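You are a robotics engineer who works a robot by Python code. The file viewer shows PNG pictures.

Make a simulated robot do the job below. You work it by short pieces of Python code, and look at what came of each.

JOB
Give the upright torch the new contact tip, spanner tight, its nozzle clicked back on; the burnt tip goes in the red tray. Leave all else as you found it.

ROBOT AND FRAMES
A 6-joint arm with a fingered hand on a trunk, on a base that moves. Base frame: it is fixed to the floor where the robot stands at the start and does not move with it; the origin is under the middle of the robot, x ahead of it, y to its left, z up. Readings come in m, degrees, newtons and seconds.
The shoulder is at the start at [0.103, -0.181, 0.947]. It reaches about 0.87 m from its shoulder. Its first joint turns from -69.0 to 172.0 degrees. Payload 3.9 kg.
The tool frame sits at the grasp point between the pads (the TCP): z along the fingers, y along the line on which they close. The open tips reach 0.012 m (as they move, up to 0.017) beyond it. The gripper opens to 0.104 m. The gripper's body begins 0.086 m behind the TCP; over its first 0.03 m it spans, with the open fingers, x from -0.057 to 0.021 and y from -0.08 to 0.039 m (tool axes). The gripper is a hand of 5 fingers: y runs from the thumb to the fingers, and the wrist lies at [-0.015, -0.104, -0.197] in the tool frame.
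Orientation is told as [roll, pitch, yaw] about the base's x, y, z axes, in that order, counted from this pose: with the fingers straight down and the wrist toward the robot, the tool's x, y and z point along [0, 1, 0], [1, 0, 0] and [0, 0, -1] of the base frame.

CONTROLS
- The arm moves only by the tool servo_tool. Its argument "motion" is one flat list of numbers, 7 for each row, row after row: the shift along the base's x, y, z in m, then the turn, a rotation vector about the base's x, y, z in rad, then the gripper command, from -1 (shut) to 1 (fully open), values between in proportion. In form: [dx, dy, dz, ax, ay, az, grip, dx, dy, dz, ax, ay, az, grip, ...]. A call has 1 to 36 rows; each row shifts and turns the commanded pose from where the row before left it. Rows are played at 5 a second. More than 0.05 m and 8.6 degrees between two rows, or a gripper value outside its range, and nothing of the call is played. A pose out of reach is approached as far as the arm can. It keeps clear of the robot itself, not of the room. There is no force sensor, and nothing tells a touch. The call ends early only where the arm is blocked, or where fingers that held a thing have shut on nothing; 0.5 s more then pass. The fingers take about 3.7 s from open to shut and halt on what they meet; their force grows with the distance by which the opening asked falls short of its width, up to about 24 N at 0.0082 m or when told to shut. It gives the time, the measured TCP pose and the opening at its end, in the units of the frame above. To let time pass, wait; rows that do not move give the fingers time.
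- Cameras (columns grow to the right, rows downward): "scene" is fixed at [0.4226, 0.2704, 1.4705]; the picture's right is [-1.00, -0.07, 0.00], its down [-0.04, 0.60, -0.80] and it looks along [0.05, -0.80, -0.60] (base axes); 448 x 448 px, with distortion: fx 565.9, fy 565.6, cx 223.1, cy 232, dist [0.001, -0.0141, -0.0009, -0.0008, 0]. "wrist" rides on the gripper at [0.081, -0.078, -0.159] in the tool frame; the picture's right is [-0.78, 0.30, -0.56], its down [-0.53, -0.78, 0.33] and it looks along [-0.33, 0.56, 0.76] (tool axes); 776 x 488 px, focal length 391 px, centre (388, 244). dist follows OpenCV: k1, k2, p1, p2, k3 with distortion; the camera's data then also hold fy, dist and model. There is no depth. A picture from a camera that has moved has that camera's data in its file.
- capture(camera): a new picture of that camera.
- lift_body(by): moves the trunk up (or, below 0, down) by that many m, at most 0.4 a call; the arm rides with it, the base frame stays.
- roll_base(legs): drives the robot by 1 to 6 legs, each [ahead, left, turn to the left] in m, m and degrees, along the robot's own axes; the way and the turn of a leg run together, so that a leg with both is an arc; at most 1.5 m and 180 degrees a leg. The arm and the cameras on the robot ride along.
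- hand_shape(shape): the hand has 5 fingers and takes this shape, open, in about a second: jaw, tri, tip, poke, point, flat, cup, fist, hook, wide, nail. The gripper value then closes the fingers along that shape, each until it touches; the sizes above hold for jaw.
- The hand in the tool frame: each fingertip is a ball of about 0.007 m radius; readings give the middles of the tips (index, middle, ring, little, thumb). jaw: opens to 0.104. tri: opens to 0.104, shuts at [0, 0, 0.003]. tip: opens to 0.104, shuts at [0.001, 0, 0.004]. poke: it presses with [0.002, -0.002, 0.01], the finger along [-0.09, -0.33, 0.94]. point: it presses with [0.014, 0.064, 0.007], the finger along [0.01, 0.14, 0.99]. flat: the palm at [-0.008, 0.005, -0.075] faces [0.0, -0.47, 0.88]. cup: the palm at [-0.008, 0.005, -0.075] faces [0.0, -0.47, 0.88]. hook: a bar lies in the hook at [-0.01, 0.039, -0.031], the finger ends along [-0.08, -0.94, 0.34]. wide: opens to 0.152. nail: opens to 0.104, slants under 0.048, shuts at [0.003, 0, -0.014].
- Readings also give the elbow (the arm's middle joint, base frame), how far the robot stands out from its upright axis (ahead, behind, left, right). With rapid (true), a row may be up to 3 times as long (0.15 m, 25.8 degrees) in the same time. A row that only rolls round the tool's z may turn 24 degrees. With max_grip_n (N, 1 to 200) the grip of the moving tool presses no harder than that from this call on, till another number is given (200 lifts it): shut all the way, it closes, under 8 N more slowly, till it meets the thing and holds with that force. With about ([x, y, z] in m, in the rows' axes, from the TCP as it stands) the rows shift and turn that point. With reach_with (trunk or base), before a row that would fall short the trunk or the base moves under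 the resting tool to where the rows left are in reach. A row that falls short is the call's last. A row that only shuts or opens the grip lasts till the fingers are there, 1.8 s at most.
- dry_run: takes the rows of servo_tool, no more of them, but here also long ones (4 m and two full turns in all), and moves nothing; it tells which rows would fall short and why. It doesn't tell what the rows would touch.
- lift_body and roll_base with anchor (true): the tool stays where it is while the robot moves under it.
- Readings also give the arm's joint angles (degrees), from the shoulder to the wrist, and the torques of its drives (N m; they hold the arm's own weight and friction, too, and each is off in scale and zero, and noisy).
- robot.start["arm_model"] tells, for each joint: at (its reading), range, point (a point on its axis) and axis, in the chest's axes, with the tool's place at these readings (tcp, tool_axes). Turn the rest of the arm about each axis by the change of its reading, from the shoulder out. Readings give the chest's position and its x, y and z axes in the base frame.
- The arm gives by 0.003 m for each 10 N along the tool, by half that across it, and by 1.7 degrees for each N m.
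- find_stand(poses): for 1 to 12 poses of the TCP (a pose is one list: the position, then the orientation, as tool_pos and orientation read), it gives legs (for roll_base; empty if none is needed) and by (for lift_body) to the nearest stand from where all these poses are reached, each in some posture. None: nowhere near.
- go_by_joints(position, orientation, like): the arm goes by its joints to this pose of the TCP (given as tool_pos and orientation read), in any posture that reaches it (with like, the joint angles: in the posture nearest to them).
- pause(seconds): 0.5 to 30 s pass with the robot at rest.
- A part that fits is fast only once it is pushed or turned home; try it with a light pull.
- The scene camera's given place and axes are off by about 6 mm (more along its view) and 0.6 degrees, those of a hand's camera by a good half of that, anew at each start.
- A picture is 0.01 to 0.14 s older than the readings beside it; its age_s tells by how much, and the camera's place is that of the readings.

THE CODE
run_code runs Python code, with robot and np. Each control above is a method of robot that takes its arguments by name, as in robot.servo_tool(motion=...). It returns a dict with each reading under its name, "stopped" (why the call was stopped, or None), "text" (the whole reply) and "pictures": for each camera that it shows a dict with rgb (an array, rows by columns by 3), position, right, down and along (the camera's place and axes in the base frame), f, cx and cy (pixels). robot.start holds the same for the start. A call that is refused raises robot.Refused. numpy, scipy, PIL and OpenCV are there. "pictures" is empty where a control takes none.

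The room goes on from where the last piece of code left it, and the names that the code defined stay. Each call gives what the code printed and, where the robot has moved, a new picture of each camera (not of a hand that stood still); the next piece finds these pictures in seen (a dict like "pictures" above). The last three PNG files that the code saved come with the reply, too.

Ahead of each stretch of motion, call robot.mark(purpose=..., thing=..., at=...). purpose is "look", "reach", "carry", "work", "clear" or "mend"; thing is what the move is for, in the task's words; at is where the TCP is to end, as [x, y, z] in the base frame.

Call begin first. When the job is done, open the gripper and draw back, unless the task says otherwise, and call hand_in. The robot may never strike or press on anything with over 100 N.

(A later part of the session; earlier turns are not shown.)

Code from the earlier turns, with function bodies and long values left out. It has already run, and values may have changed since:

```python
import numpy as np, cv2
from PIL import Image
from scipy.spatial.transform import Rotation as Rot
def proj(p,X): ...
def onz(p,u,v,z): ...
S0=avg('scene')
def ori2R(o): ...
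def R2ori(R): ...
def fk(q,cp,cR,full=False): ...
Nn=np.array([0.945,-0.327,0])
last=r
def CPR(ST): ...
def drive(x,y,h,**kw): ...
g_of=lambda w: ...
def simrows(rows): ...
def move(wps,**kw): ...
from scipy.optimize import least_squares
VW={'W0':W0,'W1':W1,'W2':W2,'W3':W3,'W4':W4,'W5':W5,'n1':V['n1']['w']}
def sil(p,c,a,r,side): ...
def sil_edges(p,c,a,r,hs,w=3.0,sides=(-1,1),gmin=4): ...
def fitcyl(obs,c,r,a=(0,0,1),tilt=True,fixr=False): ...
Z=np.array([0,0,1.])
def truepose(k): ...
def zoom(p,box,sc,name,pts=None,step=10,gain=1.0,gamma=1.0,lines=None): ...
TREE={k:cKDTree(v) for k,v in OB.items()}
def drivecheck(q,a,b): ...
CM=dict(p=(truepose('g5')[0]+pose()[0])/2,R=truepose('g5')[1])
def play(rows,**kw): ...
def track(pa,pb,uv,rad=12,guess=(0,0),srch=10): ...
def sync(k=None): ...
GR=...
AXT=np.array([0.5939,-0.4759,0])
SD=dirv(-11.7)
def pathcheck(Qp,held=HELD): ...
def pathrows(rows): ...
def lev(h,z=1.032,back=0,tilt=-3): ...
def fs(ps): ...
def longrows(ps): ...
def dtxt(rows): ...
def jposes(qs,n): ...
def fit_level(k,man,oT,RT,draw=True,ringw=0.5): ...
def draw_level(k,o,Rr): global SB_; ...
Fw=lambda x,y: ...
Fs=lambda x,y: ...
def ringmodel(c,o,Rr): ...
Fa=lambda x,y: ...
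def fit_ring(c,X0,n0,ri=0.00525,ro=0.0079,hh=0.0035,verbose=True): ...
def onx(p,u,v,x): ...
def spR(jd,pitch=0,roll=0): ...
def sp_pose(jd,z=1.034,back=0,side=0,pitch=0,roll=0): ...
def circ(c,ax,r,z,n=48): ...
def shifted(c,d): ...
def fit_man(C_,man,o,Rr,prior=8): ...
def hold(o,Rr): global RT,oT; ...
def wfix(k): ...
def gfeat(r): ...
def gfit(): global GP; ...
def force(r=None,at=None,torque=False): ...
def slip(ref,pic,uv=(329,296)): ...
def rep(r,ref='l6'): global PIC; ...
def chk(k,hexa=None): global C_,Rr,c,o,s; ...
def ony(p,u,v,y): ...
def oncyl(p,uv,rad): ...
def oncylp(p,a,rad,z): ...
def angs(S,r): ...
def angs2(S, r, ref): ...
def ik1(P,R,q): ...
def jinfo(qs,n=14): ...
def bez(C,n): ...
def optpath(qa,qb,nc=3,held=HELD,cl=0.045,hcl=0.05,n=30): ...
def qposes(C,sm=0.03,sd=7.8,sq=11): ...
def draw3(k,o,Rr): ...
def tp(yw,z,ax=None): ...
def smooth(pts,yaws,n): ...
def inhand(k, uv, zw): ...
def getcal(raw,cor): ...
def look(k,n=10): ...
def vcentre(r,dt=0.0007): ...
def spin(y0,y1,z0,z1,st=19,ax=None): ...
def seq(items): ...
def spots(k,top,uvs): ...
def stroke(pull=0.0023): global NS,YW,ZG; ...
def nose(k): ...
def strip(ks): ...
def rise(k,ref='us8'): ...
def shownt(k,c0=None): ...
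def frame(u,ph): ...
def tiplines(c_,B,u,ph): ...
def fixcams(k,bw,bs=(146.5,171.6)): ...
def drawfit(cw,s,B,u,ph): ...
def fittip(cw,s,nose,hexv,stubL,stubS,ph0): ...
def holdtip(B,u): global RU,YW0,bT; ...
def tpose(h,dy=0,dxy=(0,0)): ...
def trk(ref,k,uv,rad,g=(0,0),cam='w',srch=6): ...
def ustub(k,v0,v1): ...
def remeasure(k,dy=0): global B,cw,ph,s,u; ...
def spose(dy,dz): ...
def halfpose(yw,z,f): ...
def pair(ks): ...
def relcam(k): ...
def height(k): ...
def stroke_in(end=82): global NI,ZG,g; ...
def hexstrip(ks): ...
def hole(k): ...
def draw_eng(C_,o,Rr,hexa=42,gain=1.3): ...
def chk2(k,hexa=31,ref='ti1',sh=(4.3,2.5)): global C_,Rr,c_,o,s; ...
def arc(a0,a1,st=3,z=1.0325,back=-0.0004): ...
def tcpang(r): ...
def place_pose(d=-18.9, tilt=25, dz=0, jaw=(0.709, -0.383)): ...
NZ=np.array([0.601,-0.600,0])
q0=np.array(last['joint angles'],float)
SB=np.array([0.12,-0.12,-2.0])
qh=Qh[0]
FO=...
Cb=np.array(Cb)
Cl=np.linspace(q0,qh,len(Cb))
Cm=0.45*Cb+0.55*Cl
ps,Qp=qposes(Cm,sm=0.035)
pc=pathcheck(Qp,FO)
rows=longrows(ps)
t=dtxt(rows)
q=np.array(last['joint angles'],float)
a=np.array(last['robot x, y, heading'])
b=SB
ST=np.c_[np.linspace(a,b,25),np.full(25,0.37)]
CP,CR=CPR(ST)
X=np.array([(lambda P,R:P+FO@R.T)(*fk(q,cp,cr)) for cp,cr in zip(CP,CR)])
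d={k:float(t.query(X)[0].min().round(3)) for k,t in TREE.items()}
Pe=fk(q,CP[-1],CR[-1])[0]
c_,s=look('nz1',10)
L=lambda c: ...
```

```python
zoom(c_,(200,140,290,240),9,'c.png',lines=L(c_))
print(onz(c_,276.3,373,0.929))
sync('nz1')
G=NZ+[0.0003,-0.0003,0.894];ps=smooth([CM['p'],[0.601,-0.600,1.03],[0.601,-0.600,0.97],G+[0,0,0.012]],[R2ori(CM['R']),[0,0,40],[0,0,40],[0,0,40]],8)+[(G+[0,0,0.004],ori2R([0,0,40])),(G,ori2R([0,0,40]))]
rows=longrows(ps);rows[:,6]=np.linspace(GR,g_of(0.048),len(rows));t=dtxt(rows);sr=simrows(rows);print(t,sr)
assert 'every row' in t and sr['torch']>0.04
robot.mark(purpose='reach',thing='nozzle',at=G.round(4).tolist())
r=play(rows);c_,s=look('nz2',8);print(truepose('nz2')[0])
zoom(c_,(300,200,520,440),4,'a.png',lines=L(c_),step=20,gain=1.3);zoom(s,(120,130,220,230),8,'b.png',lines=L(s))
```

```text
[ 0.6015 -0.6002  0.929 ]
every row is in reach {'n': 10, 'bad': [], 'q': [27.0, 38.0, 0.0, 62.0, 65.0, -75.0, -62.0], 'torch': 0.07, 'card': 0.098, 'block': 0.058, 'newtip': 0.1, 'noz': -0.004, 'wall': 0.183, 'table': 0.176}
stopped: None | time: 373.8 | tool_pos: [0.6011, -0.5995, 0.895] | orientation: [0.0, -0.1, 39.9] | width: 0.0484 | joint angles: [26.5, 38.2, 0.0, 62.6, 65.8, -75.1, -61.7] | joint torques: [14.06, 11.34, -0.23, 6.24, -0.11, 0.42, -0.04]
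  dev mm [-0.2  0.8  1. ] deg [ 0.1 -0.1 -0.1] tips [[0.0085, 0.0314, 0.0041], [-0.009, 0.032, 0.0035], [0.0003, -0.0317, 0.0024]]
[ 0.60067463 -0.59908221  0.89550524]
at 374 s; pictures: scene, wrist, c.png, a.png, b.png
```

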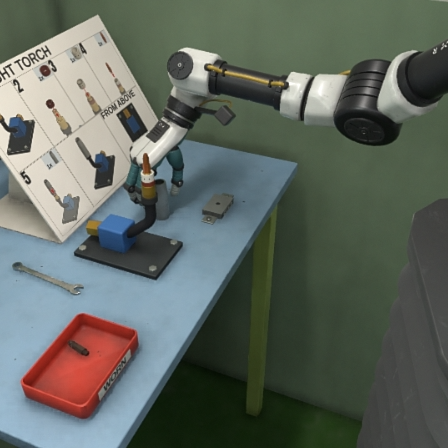

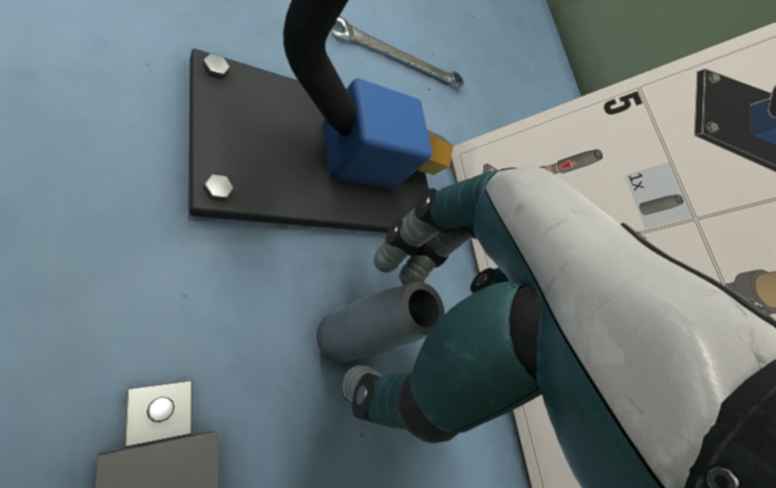

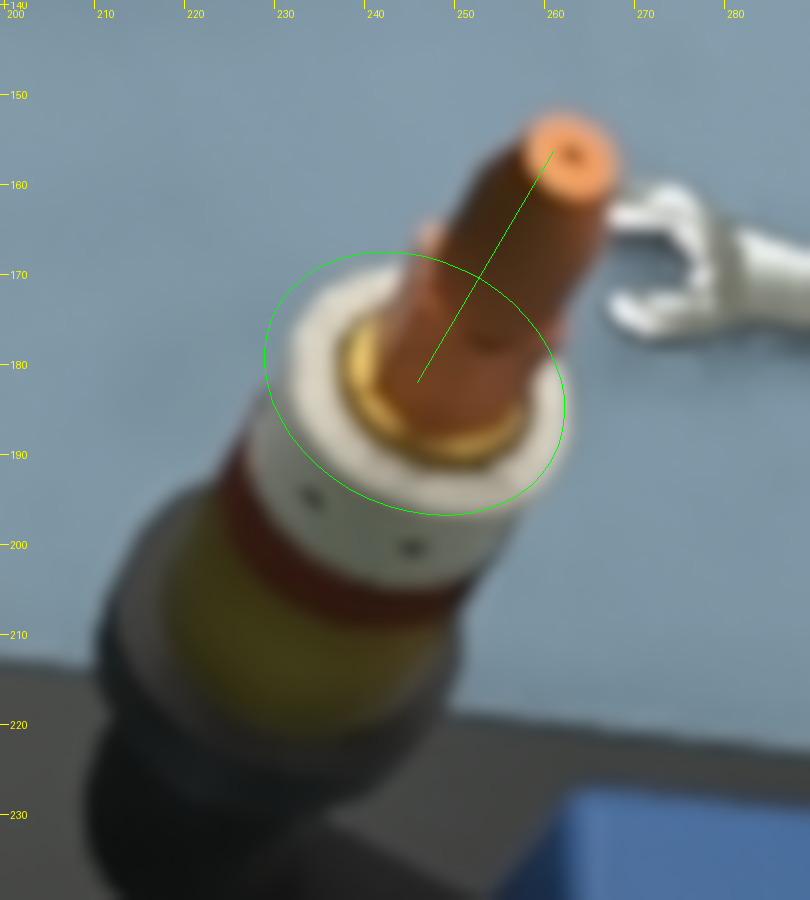

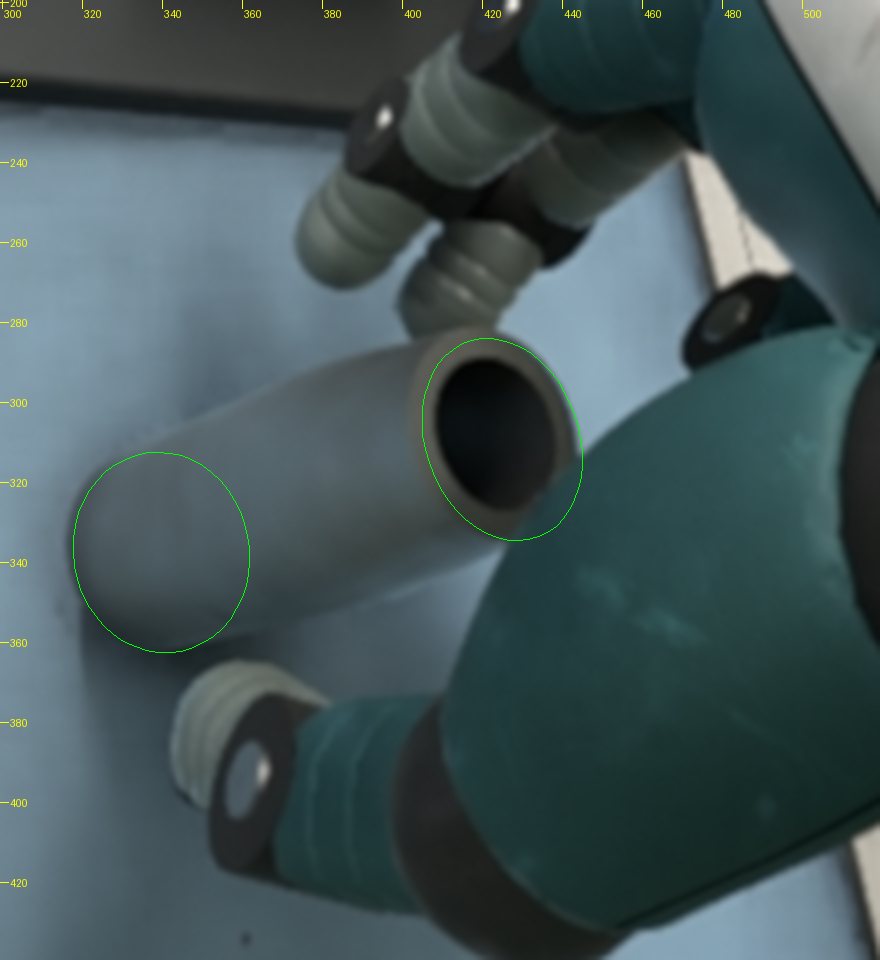

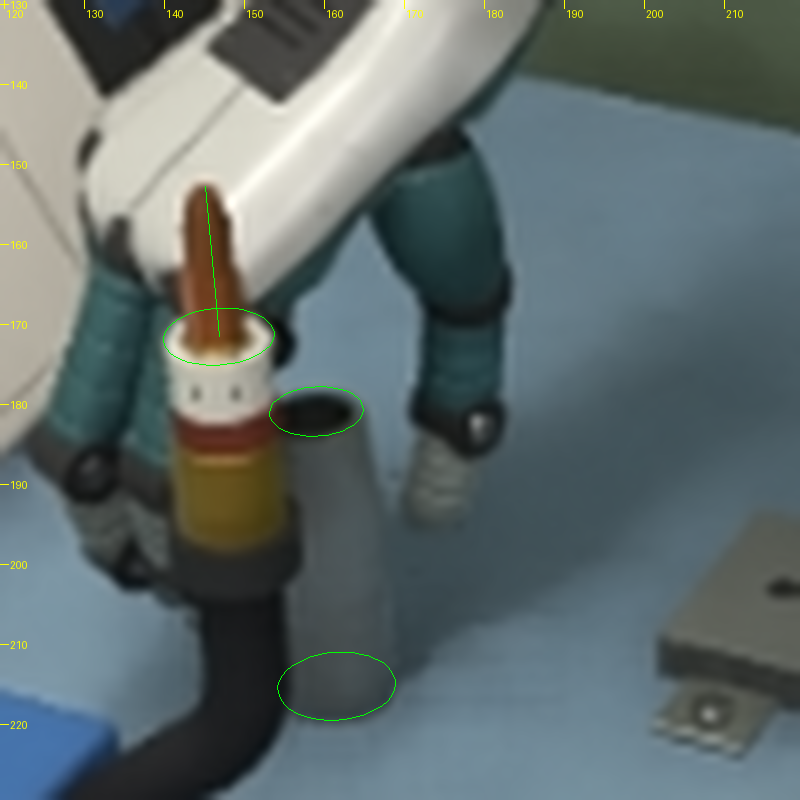

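```python
r=play([[0,0,0,0,0,0,g_of(0.031)],[0,0,0,0,0,0,-1],[0,0,0,0,0,0,-1]],max_grip_n=22);print(force(r))
c_,s=look('nz3',8);print(truepose('nz3')[0])
zoom(c_,(300,200,520,440),4,'a.png',lines=L(c_),step=20,gain=1.3);zoom(s,(120,130,220,230),8,'b.png',lines=L(s))
```

```text
stopped: None | time: 375.7 | tool_pos: [0.6012, -0.5995, 0.8955] | orientation: [0.0, -0.2, 39.9] | width: 0.0221 | joint angles: [26.5, 38.3, 0.0, 62.7, 65.8, -75.1, -61.6] | joint torques: [13.28, 11.46, -0.24, 5.84, -0.08, 0.31, -0.04]
  dev mm [-0.1  0.8  1.5] deg [ 0.1 -0.2 -0.1] tips [[0.0093, 0.0171, 0.0043], [-0.0091, 0.0172, 0.003], [-0.0002, -0.0168, 0.0028]]
[ 0.5  0.2 -0.4]
[ 0.6008378  -0.59901207  0.89603568]
at 376 s; pictures: scene, wrist, a.png, b.png
```

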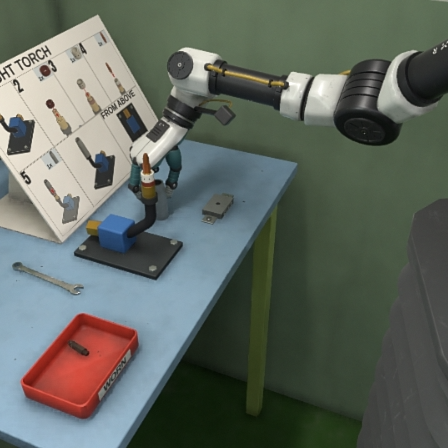

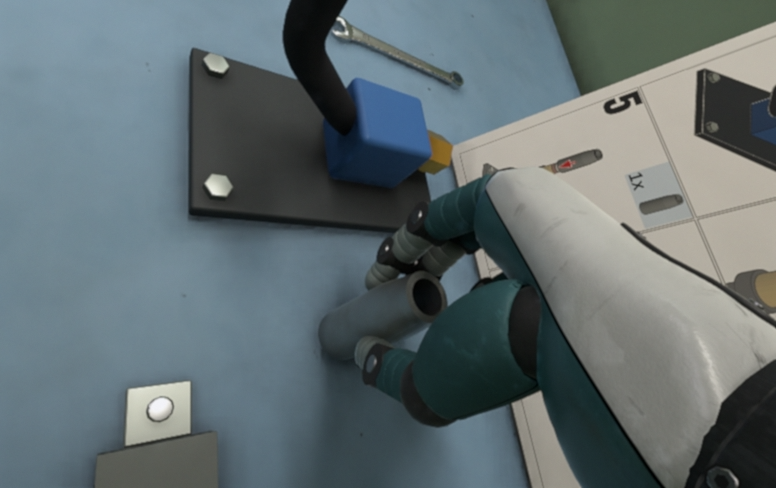

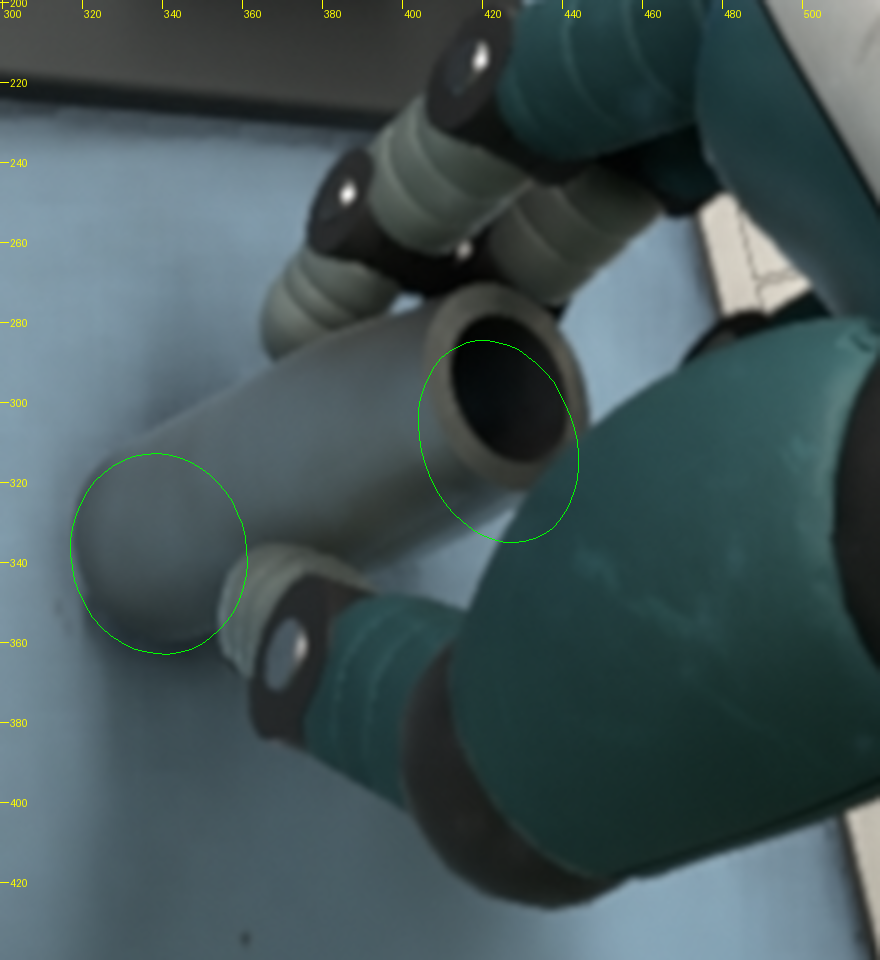

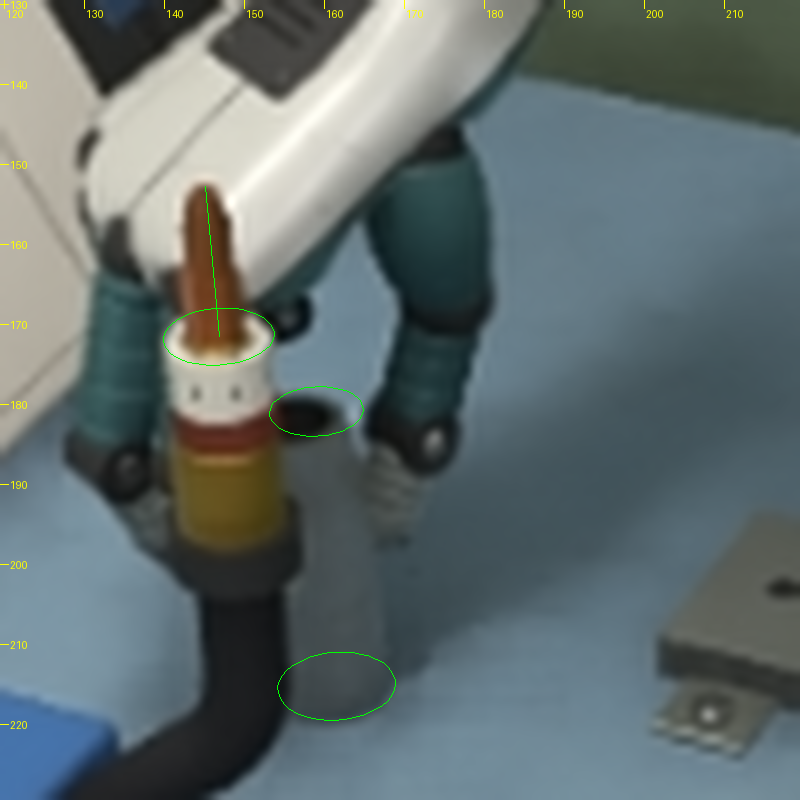

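```python
T=AXT+[0.001,0.001,1.113];p0=CM['p'].copy()
ps=[(p0+[0,0,0.005],CM['R']),(p0+[0,0,0.016],CM['R'])]+smooth([p0+[0,0,0.016],[0.601,-0.602,1.08],[0.601,-0.60,1.13],[0.597,-0.53,1.118],T],[[0,0,40],[0,0,40],[0,0,45],[0,1,52],[0,2,55]],14)
rows=longrows(ps);t=dtxt(rows);sr=simrows(rows);NH=np.array([[0,0,z] for z in np.linspace(-0.03,0.0425,8)]);print(t,sr,pathcheck(pathrows(rows),NH));print(np.array([p for p,_ in ps]).round(3)[-7:]);print(ori2R([0,2,55]).round(3))
assert 'every row' in t and sr['torch']>0.04
robot.mark(purpose='carry',thing='nozzle',at=(AXT+[0,0,1.026]).round(4).tolist())
r=play(rows);c_,s=look('nz4',12);print(truepose('nz4')[0],force(r))
zoom(c_,(260,240,470,420),4.5,'a.png',step=20,gain=1.3);zoom(s,(100,90,200,210),8,'b.png')
```

```text
every row is in reach {'n': 16, 'bad': [], 'q': [33.0, 39.0, 0.0, 101.0, 71.0, -105.0, -35.0], 'torch': 0.072, 'card': 0.099, 'block': 0.062, 'newtip': 0.104, 'noz': 0.001, 'wall': 0.181, 'table': 0.181} {'torch': 0.072, 'card': 0.099, 'block': 0.062, 'newtip': 0.104, 'noz': 0.001, 'wall': 0.181, 'table': 0.181, 'held': {'torch': 0.017, 'card': 0.123, 'block': 0.093, 'newtip': 0.112, 'noz': 0.012}, 'minz': 0.86}
[[ 0.6   -0.588  1.08 ]
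 [ 0.6   -0.577  1.098]
 [ 0.599 -0.559  1.111]
 [ 0.598 -0.539  1.116]
 [ 0.597 -0.518  1.116]
 [ 0.596 -0.496  1.115]
 [ 0.595 -0.475  1.113]]
[[-0.819  0.573 -0.02 ]
 [ 0.574  0.819 -0.029]
 [ 0.    -0.035 -0.999]]
stopped: None | time: 379.4 | tool_pos: [0.5957, -0.4759, 1.1135] | orientation: [-0.2, 1.9, 55.0] | width: 0.0217 | joint angles: [33.2, 39.3, 0.0, 101.2, 70.9, -104.5, -35.0] | joint torques: [14.92, 7.99, -0.15, 4.97, -0.08, 0.66, -0.03]
  dev mm [ 0.8 -1.   0.5] deg [-0.  -0.2  0. ] tips [[0.0085, 0.0177, 0.0039], [-0.0079, 0.0169, 0.0028], [0.0017, -0.0163, 0.0018]]
[ 0.59613556 -0.47591015  1.11400444] [ 0.1 -0.4 -1.5]
at 379 s; pictures: scene, wrist, a.png, b.png
```

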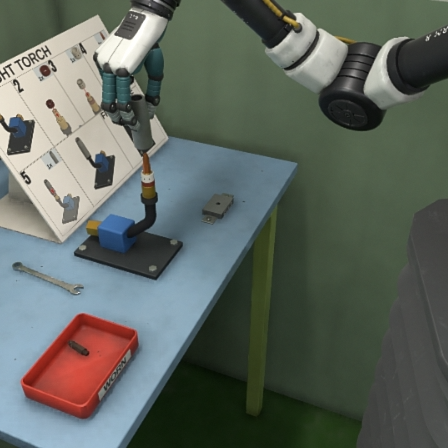

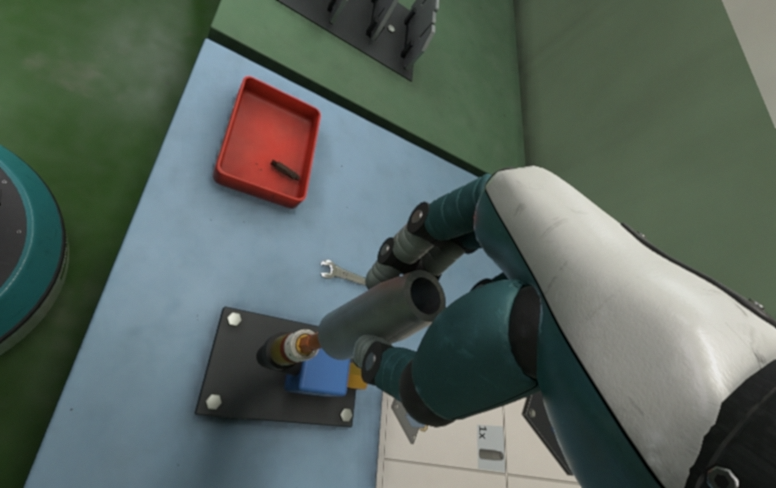

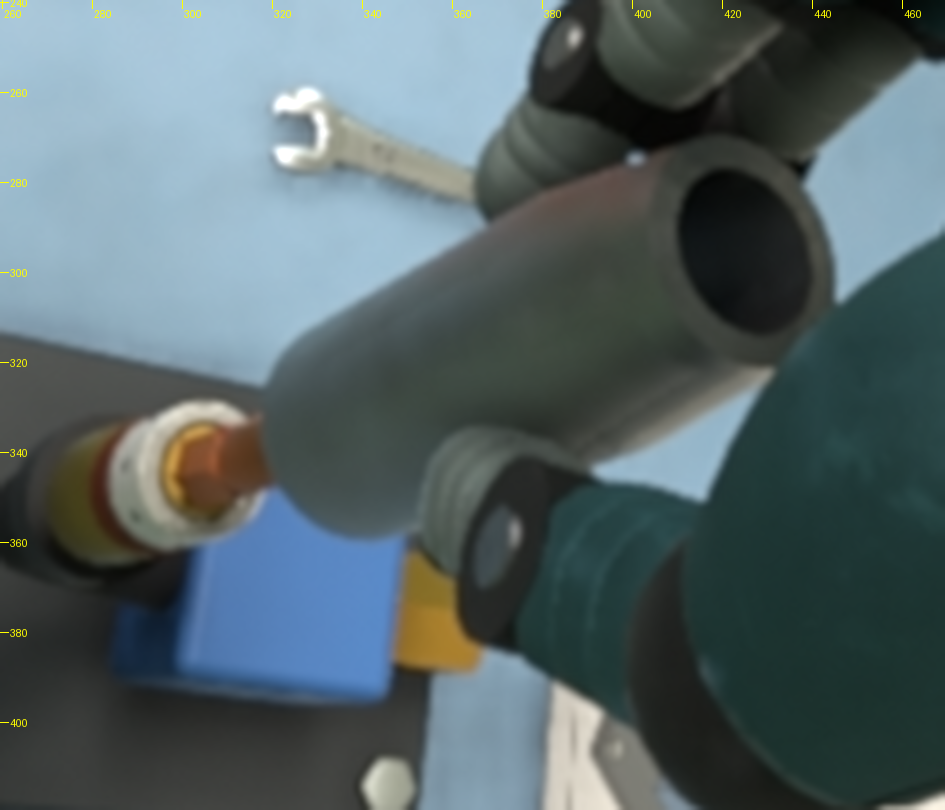

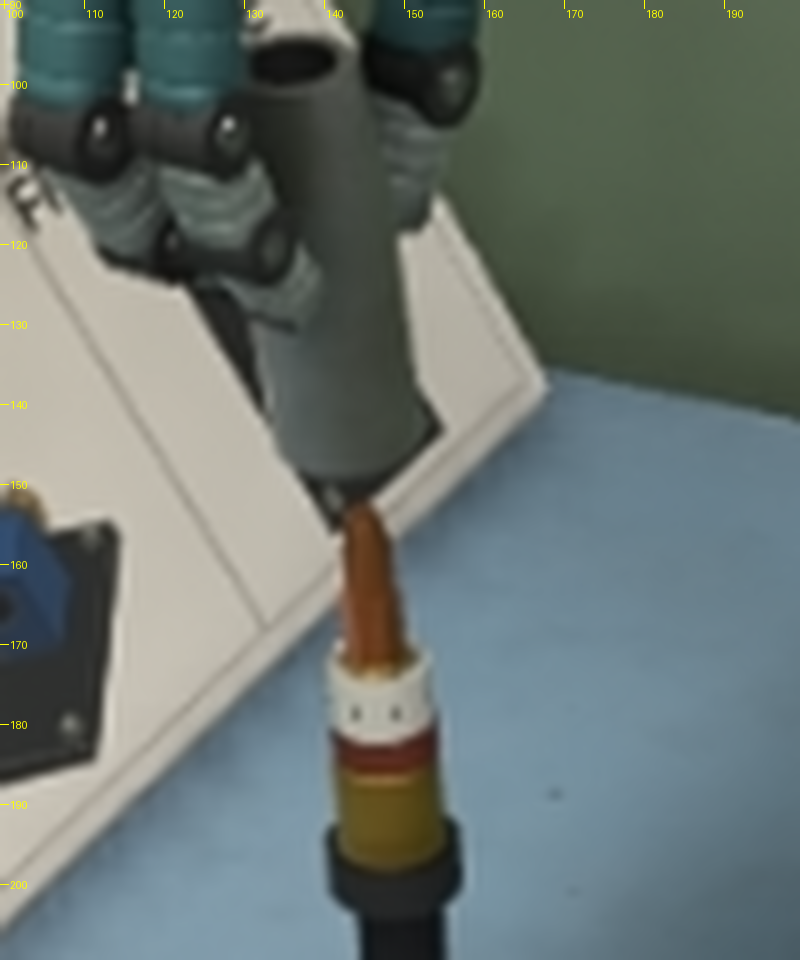

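```python
def circ3(c,o,a,r,n=48):
    a=a/np.linalg.norm(a);e1=np.cross(a,[1,0,0.]);e1/=np.linalg.norm(e1);e2=np.cross(a,e1);t=np.linspace(0,2*np.pi,n+1)[:,None]
    return proj(c,o+r*(np.cos(t)*e1+np.sin(t)*e2))
def nozfit(cw,cs,tw,ts,bw,bs):
    def f(x):
        b=x[:3];a=np.r_[x[3:],1];a/=np.linalg.norm(a);t=b+0.076*a
        return np.r_[proj(cw,t)-tw,2*(proj(cs,t)-ts),proj(cw,b)-bw,2*(proj(cs,b)-bs)]
    o=least_squares(f,np.r_[CM['p']-[0,0,0.042],0,0],x_scale=[.001]*3+[.02]*2);b=o.x[:3];a=np.r_[o.x[3:],1];a/=np.linalg.norm(a)
    print('bottom',b.round(4),'off mm',((b-AXT)[:2]*1000).round(1),'tilt',np.degrees(a[:2]).round(1),'res',o.fun.round(1));return b,a
def nozdraw(cw,cs,b,a):
    L=lambda c:[circ3(c,b,a,0.0138),circ3(c,b+0.076*a,a,0.0105),circ3(c,b+0.076*a,a,0.0075),circ(c,AXT,0.0102,1.0235),circ(c,AXT,0.0138,0.984),proj(c,[AXT+[0,0,0.98],AXT+[0,0,1.15]])]
    u,v=proj(cw,b+0.03*a);zoom(cw,(270,255,455,385),5.5,'a.png',lines=L(cw),gain=1.4);u,v=proj(cs,b);zoom(cs,(115,v-60,175,215),9,'b.png',lines=L(cs))
d=np.array([303.6,343.8])-proj(c_,AXT+[0,0,1.0235]);print(d);cw=shifted(c_,d);cs=shifted(s,(-0.4,0))
nb,na=nozfit(cw,cs,(425.2,295.3),(136,97),(339.7,334.2),(142.8,144.7));nozdraw(cw,cs,nb,na)
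```

```text
[-0.58796622  0.81018326]
bottom [ 0.5961 -0.4757  1.0711] off mm [2.2 0.2] tilt [2.2 4.3] res [-1.   0.5 -1.3  0.2 -0.6 -0.5 -0.5 -1.7]
at 379 s; pictures: a.png, b.png
```

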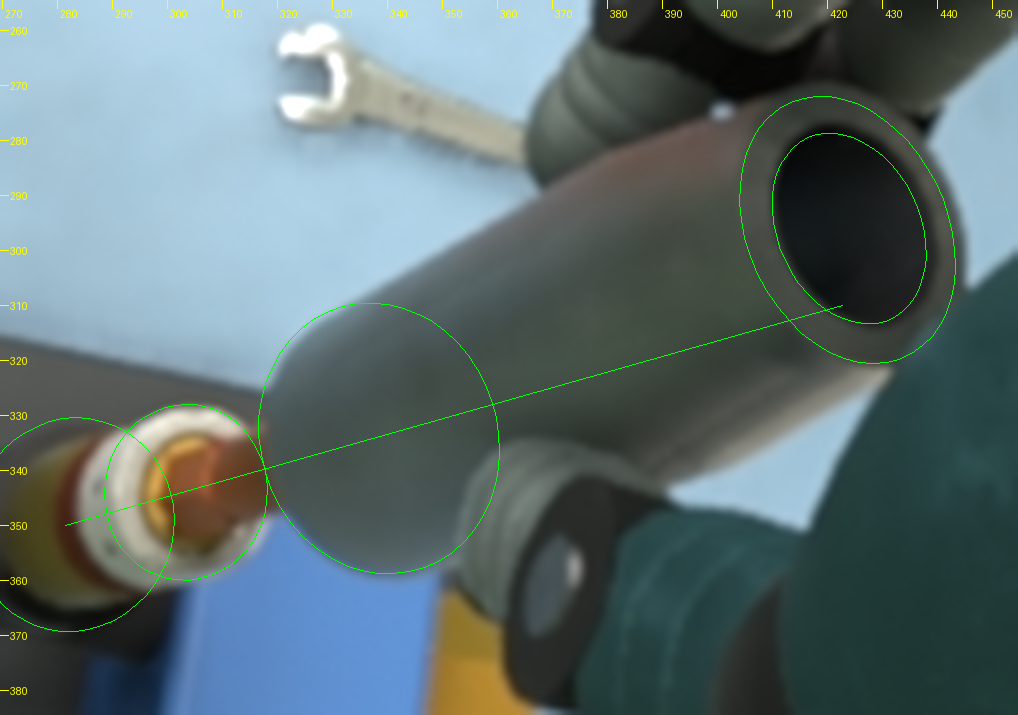

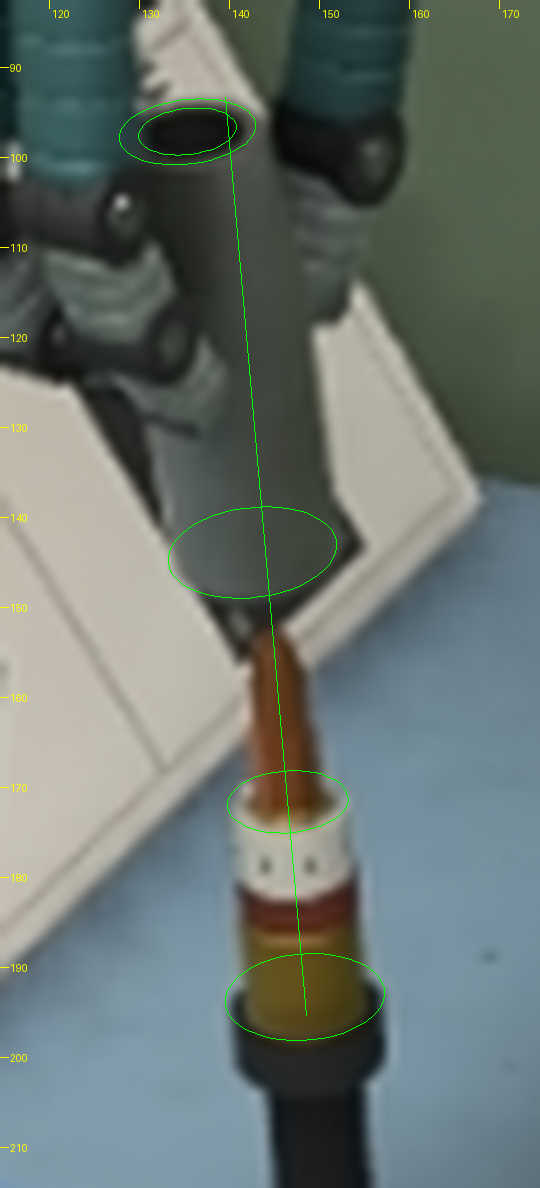

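```python
def nozhold(b,a):
    global bT,RN
    bT=CM['R'].T@(b-CM['p']);v=np.cross(a,Z);RN=Rot.from_rotvec(v/np.linalg.norm(v)*np.arcsin(np.linalg.norm(v))).as_matrix()@CM['R']
def npose(z): return AXT+[0,0,z]-RN@bT,RN
na=np.r_[np.radians([1.9,4.5]),1];na/=np.linalg.norm(na);nozhold(nb+[-0.0003,0,0],na);print(R2ori(RN),npose(1.029)[0])
r=move([(*npose(1.060),None,0.006,2.5),(*npose(1.029),None,0.008,3)]);c_,s=look('nz5',12);print(truepose('nz5')[0],force(r))
print(track(VW['nz4'],VW['nz5'],(425,295),22))
cw=shifted(c_,d);cs=shifted(s,(-0.4,0));nozdraw(cw,cs,AXT+[0,0,1.029],Z*1.0)
```

```text
[ 1.02224526 -2.76452427 54.99317382] [ 0.59163312 -0.47843181  1.07080204]
stopped: None | time: 381.1 | tool_pos: [0.5909, -0.478, 1.0717] | orientation: [1.0, -2.7, 55.1] | width: 0.0217 | joint angles: [26.1, 42.6, 0.0, 99.6, 75.9, -94.5, -39.2] | joint torques: [13.96, 10.04, -0.18, 5.61, -0.1, 0.77, -0.05]
  dev mm [-0.7  0.4  0.9] deg [-0.1  0.   0.1] tips [[0.0085, 0.0177, 0.0039], [-0.0079, 0.0169, 0.0028], [0.0017, -0.0163, 0.0018]]
[ 0.59142379 -0.47790274  1.07051864] [ 0.3  0.4 -2.7]
(array([0. , 0.1]), 1.0)
at 381 s; pictures: scene, wrist, a.png, b.png
```

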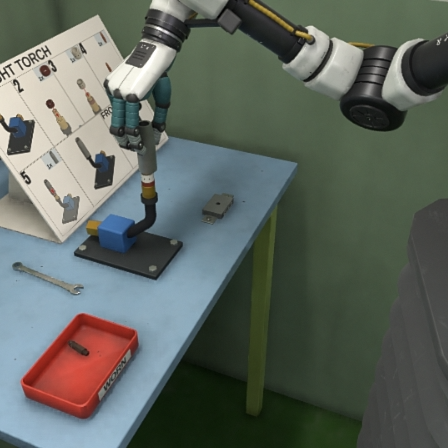

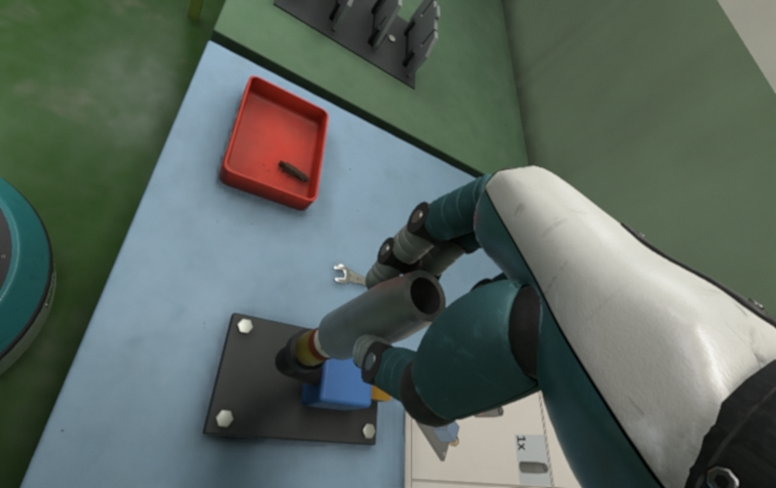

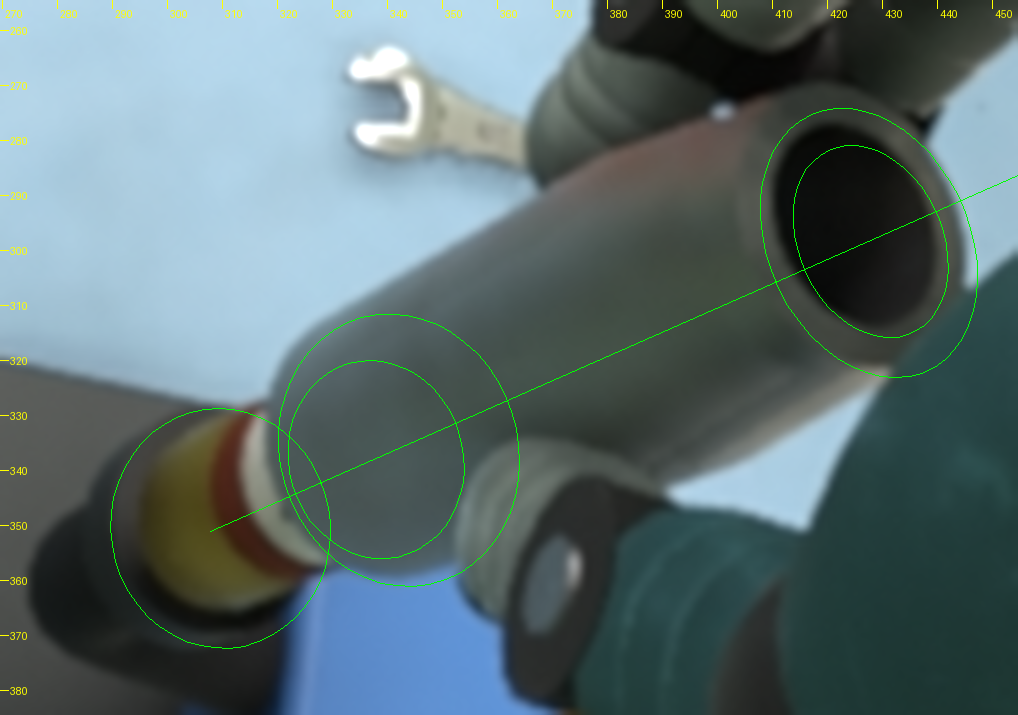

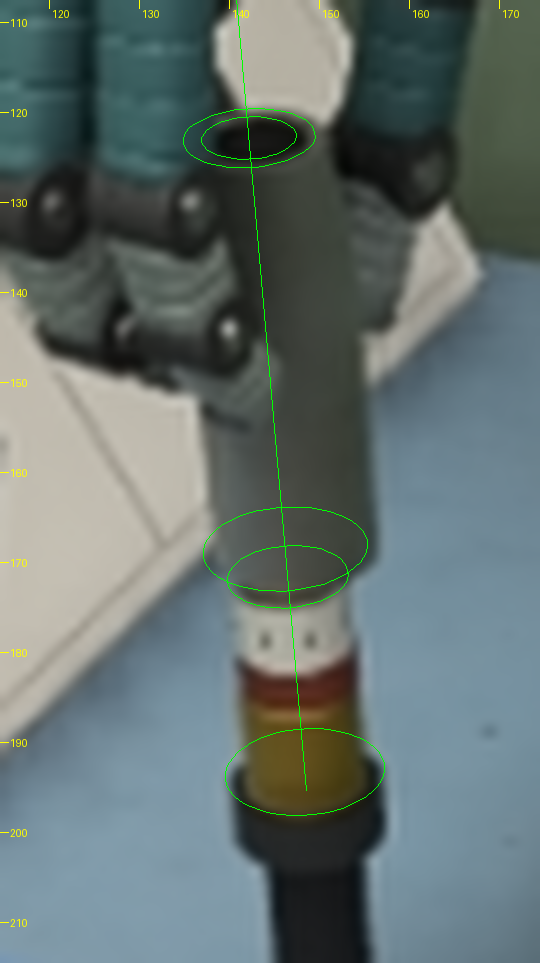

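```python
def nozmeas(cw,cs,zb,torch=True):
    b=AXT+[-0.001,0.001,zb];ew=np.r_[sil_edges(cw,b,Z,0.0138,np.linspace(0.002,0.010,6),3.0),sil_edges(cw,b,Z,0.0138,np.linspace(0.012,0.03,6),3.0,sides=(SD,))]
    es=sil_edges(cs,b,Z,0.0138,np.linspace(0.003,0.025,10),2.0)
    n_=fitcyl([(cw,ew),(cs,es)],b,0.0138,tilt=False)
    t=AXT+[0,0.001,0.99];tw=sil_edges(cw,t,Z,0.0102,np.linspace(0.002,0.02,10),2.5);ts=sil_edges(cs,t,Z,0.0102,np.linspace(0.005,0.028,10),1.5)
    t_=fitcyl([(cw,tw),(cs,ts)],t,0.0102,tilt=False)
    zoom(cw,(280,280,380,380),9,'a.png',np.r_[ew,tw],gain=1.4);zoom(cs,(125,145,170,205),14,'b.png',np.r_[es,ts]);print('off mm',((n_[0]-t_[0])[:2]*1000).round(2));return (n_[0]-t_[0])*[1,1,0]
SD=1 if proj(cw,sil(cw,AXT+[0,0,1.04],Z,0.0138,1))[1]<330 else -1
e=nozmeas(cw,cs,1.028)
```

```text
cyl [ 0.5917 -0.4752  1.028 ] r 0.01383 tilt deg [-0.  0.] med res 0.06
cyl [ 0.5932 -0.4751  0.99  ] r 0.01033 tilt deg [-0. -0.] med res 0.3
off mm [-1.45 -0.09]
at 381 s; pictures: a.png, b.png
```

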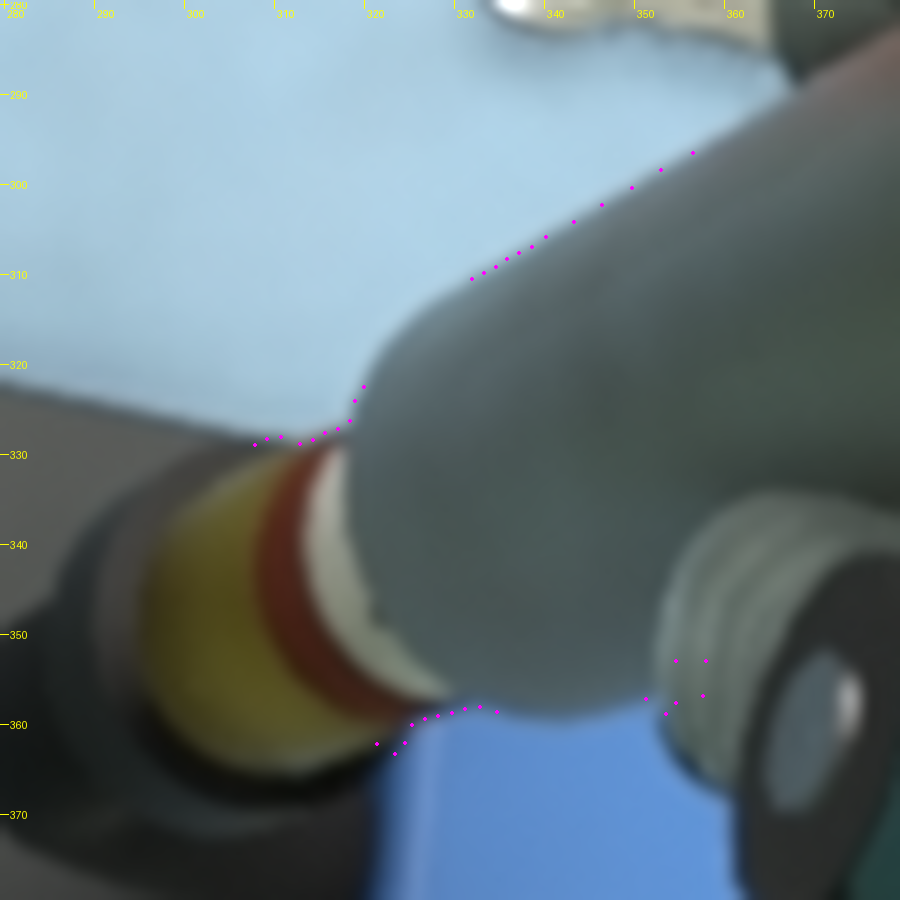

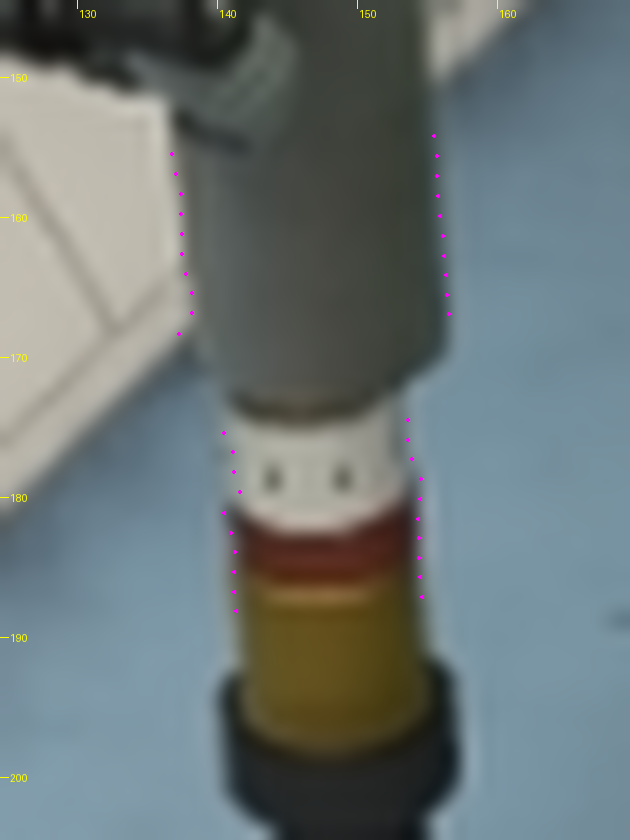

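```python
bT=bT+RN.T@np.array([-0.0014,0.0001,0])
r=move([(*npose(1.026),None,0.002,3),(*npose(1.014),None,0.003,3)]);c_,s=look('nz6',8);print(truepose('nz6')[0],force(r))
print(track(VW['nz4'],VW['nz6'],(425,295),22))
zoom(c_,(280,255,455,385),5.5,'a.png',gain=1.4);zoom(s,(120,120,175,210),10,'b.png')
```

```text
stopped: None | time: 382.9 | tool_pos: [0.5924, -0.4775, 1.0545] | orientation: [0.9, -2.7, 55.1] | width: 0.0216 | joint angles: [25.1, 41.4, 0.0, 98.5, 74.4, -93.6, -40.9] | joint torques: [13.45, 9.57, -0.12, 5.83, -0.15, 0.78, -0.05]
  dev mm [-0.6  1.  -1.3] deg [-0.1 -0.1  0.1] tips [[0.0085, 0.0177, 0.0039], [-0.009, 0.0168, 0.0027], [-0.0002, -0.0176, 0.0025]]
[ 0.59183752 -0.47762801  1.05449141] [-0.3  0.1 -1.4]
(array([1.5, 0.5]), 0.99)
at 383 s; pictures: scene, wrist, a.png, b.png
```

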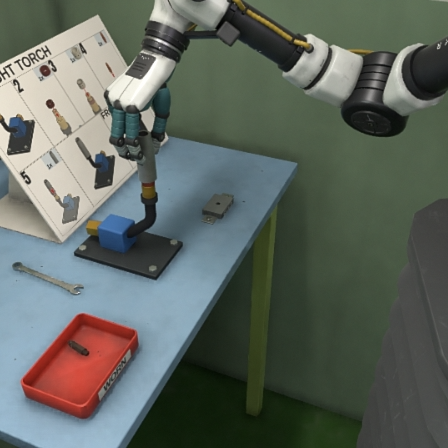

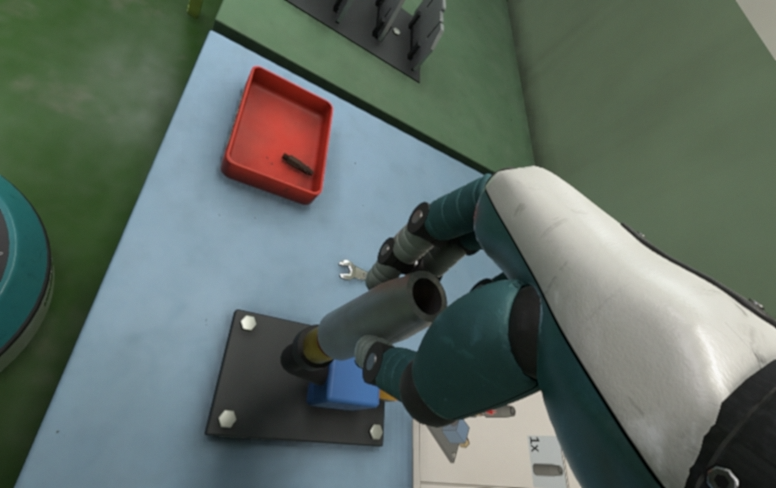

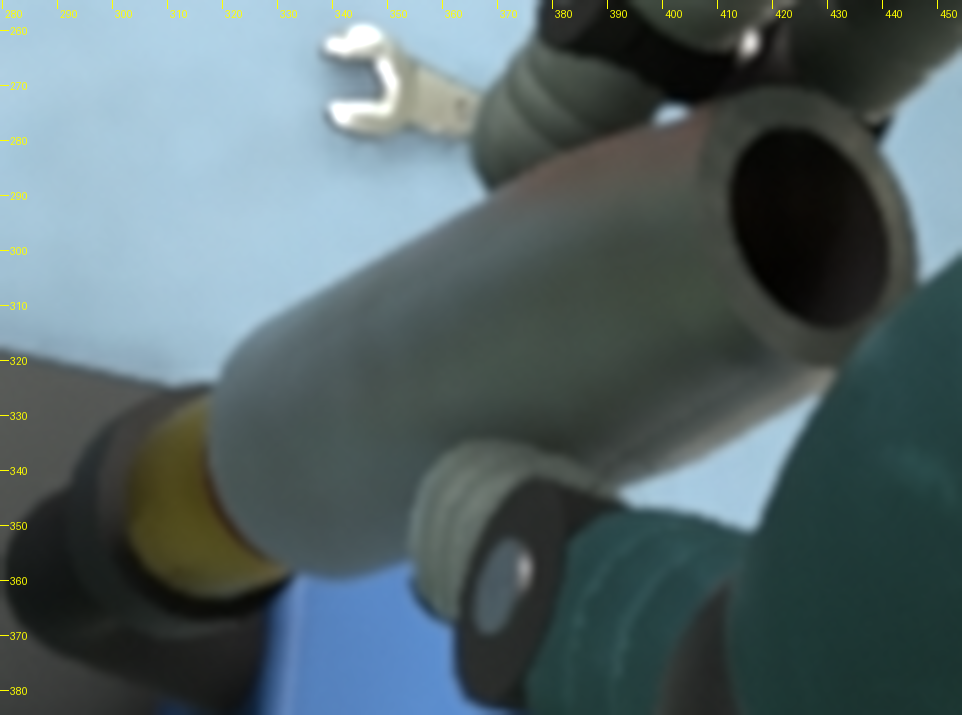

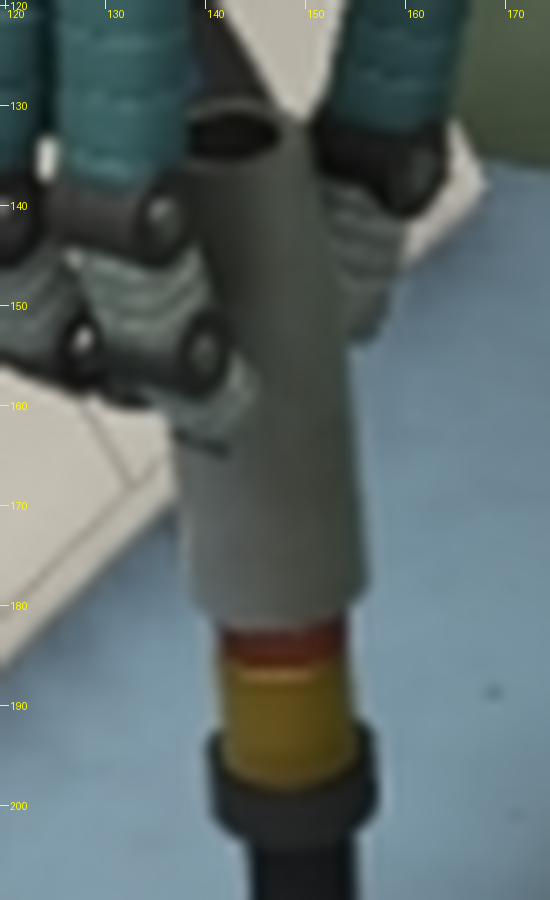

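```python
robot.mark(purpose='work',thing='nozzle',at=npose(0.981)[0].round(4).tolist())
def nzlook(k):
    global c_,s
    c_,s=look(k,10);print(truepose(k)[0].round(4),force(last),'slip',track(VW['nz6'],VW[k],(425,295),22),'cmd',CM['p'].round(4))
    zoom(c_,(280,255,455,385),5,'a.png',gain=1.4);zoom(S0,(125,135,170,210),11,'b.png',step=5);a=np.array(Image.open('b.png'));zoom(s,(125,135,170,210),11,'b.png',step=5);Image.fromarray(np.hstack([a,np.array(Image.open('b.png'))])).save('b.png')
r=move([(*npose(0.994),None,0.005,3),(*npose(0.985),None,0.003,3)]);nzlook('nz7')
```

```text
stopped: None | time: 385.0 | tool_pos: [0.5929, -0.4784, 1.0265] | orientation: [0.9, -2.7, 55.1] | width: 0.0218 | joint angles: [23.1, 39.6, 0.0, 96.4, 72.4, -91.6, -44.1] | joint torques: [13.48, 9.57, -0.16, 5.71, -0.06, 0.69, -0.04]
  dev mm [-0.1  0.1 -0.3] deg [-0.1 -0.1  0.1] tips [[0.0085, 0.0177, 0.0036], [-0.009, 0.0168, 0.0027], [-0.0002, -0.0176, 0.0025]]
[ 0.5938 -0.477   1.0254] [-0.2  0.1 -1.3] slip (array([0.3, 0.4]), 0.94) cmd [ 0.593  -0.4785  1.0268]
at 385 s; pictures: scene, wrist, a.png, b.png
```

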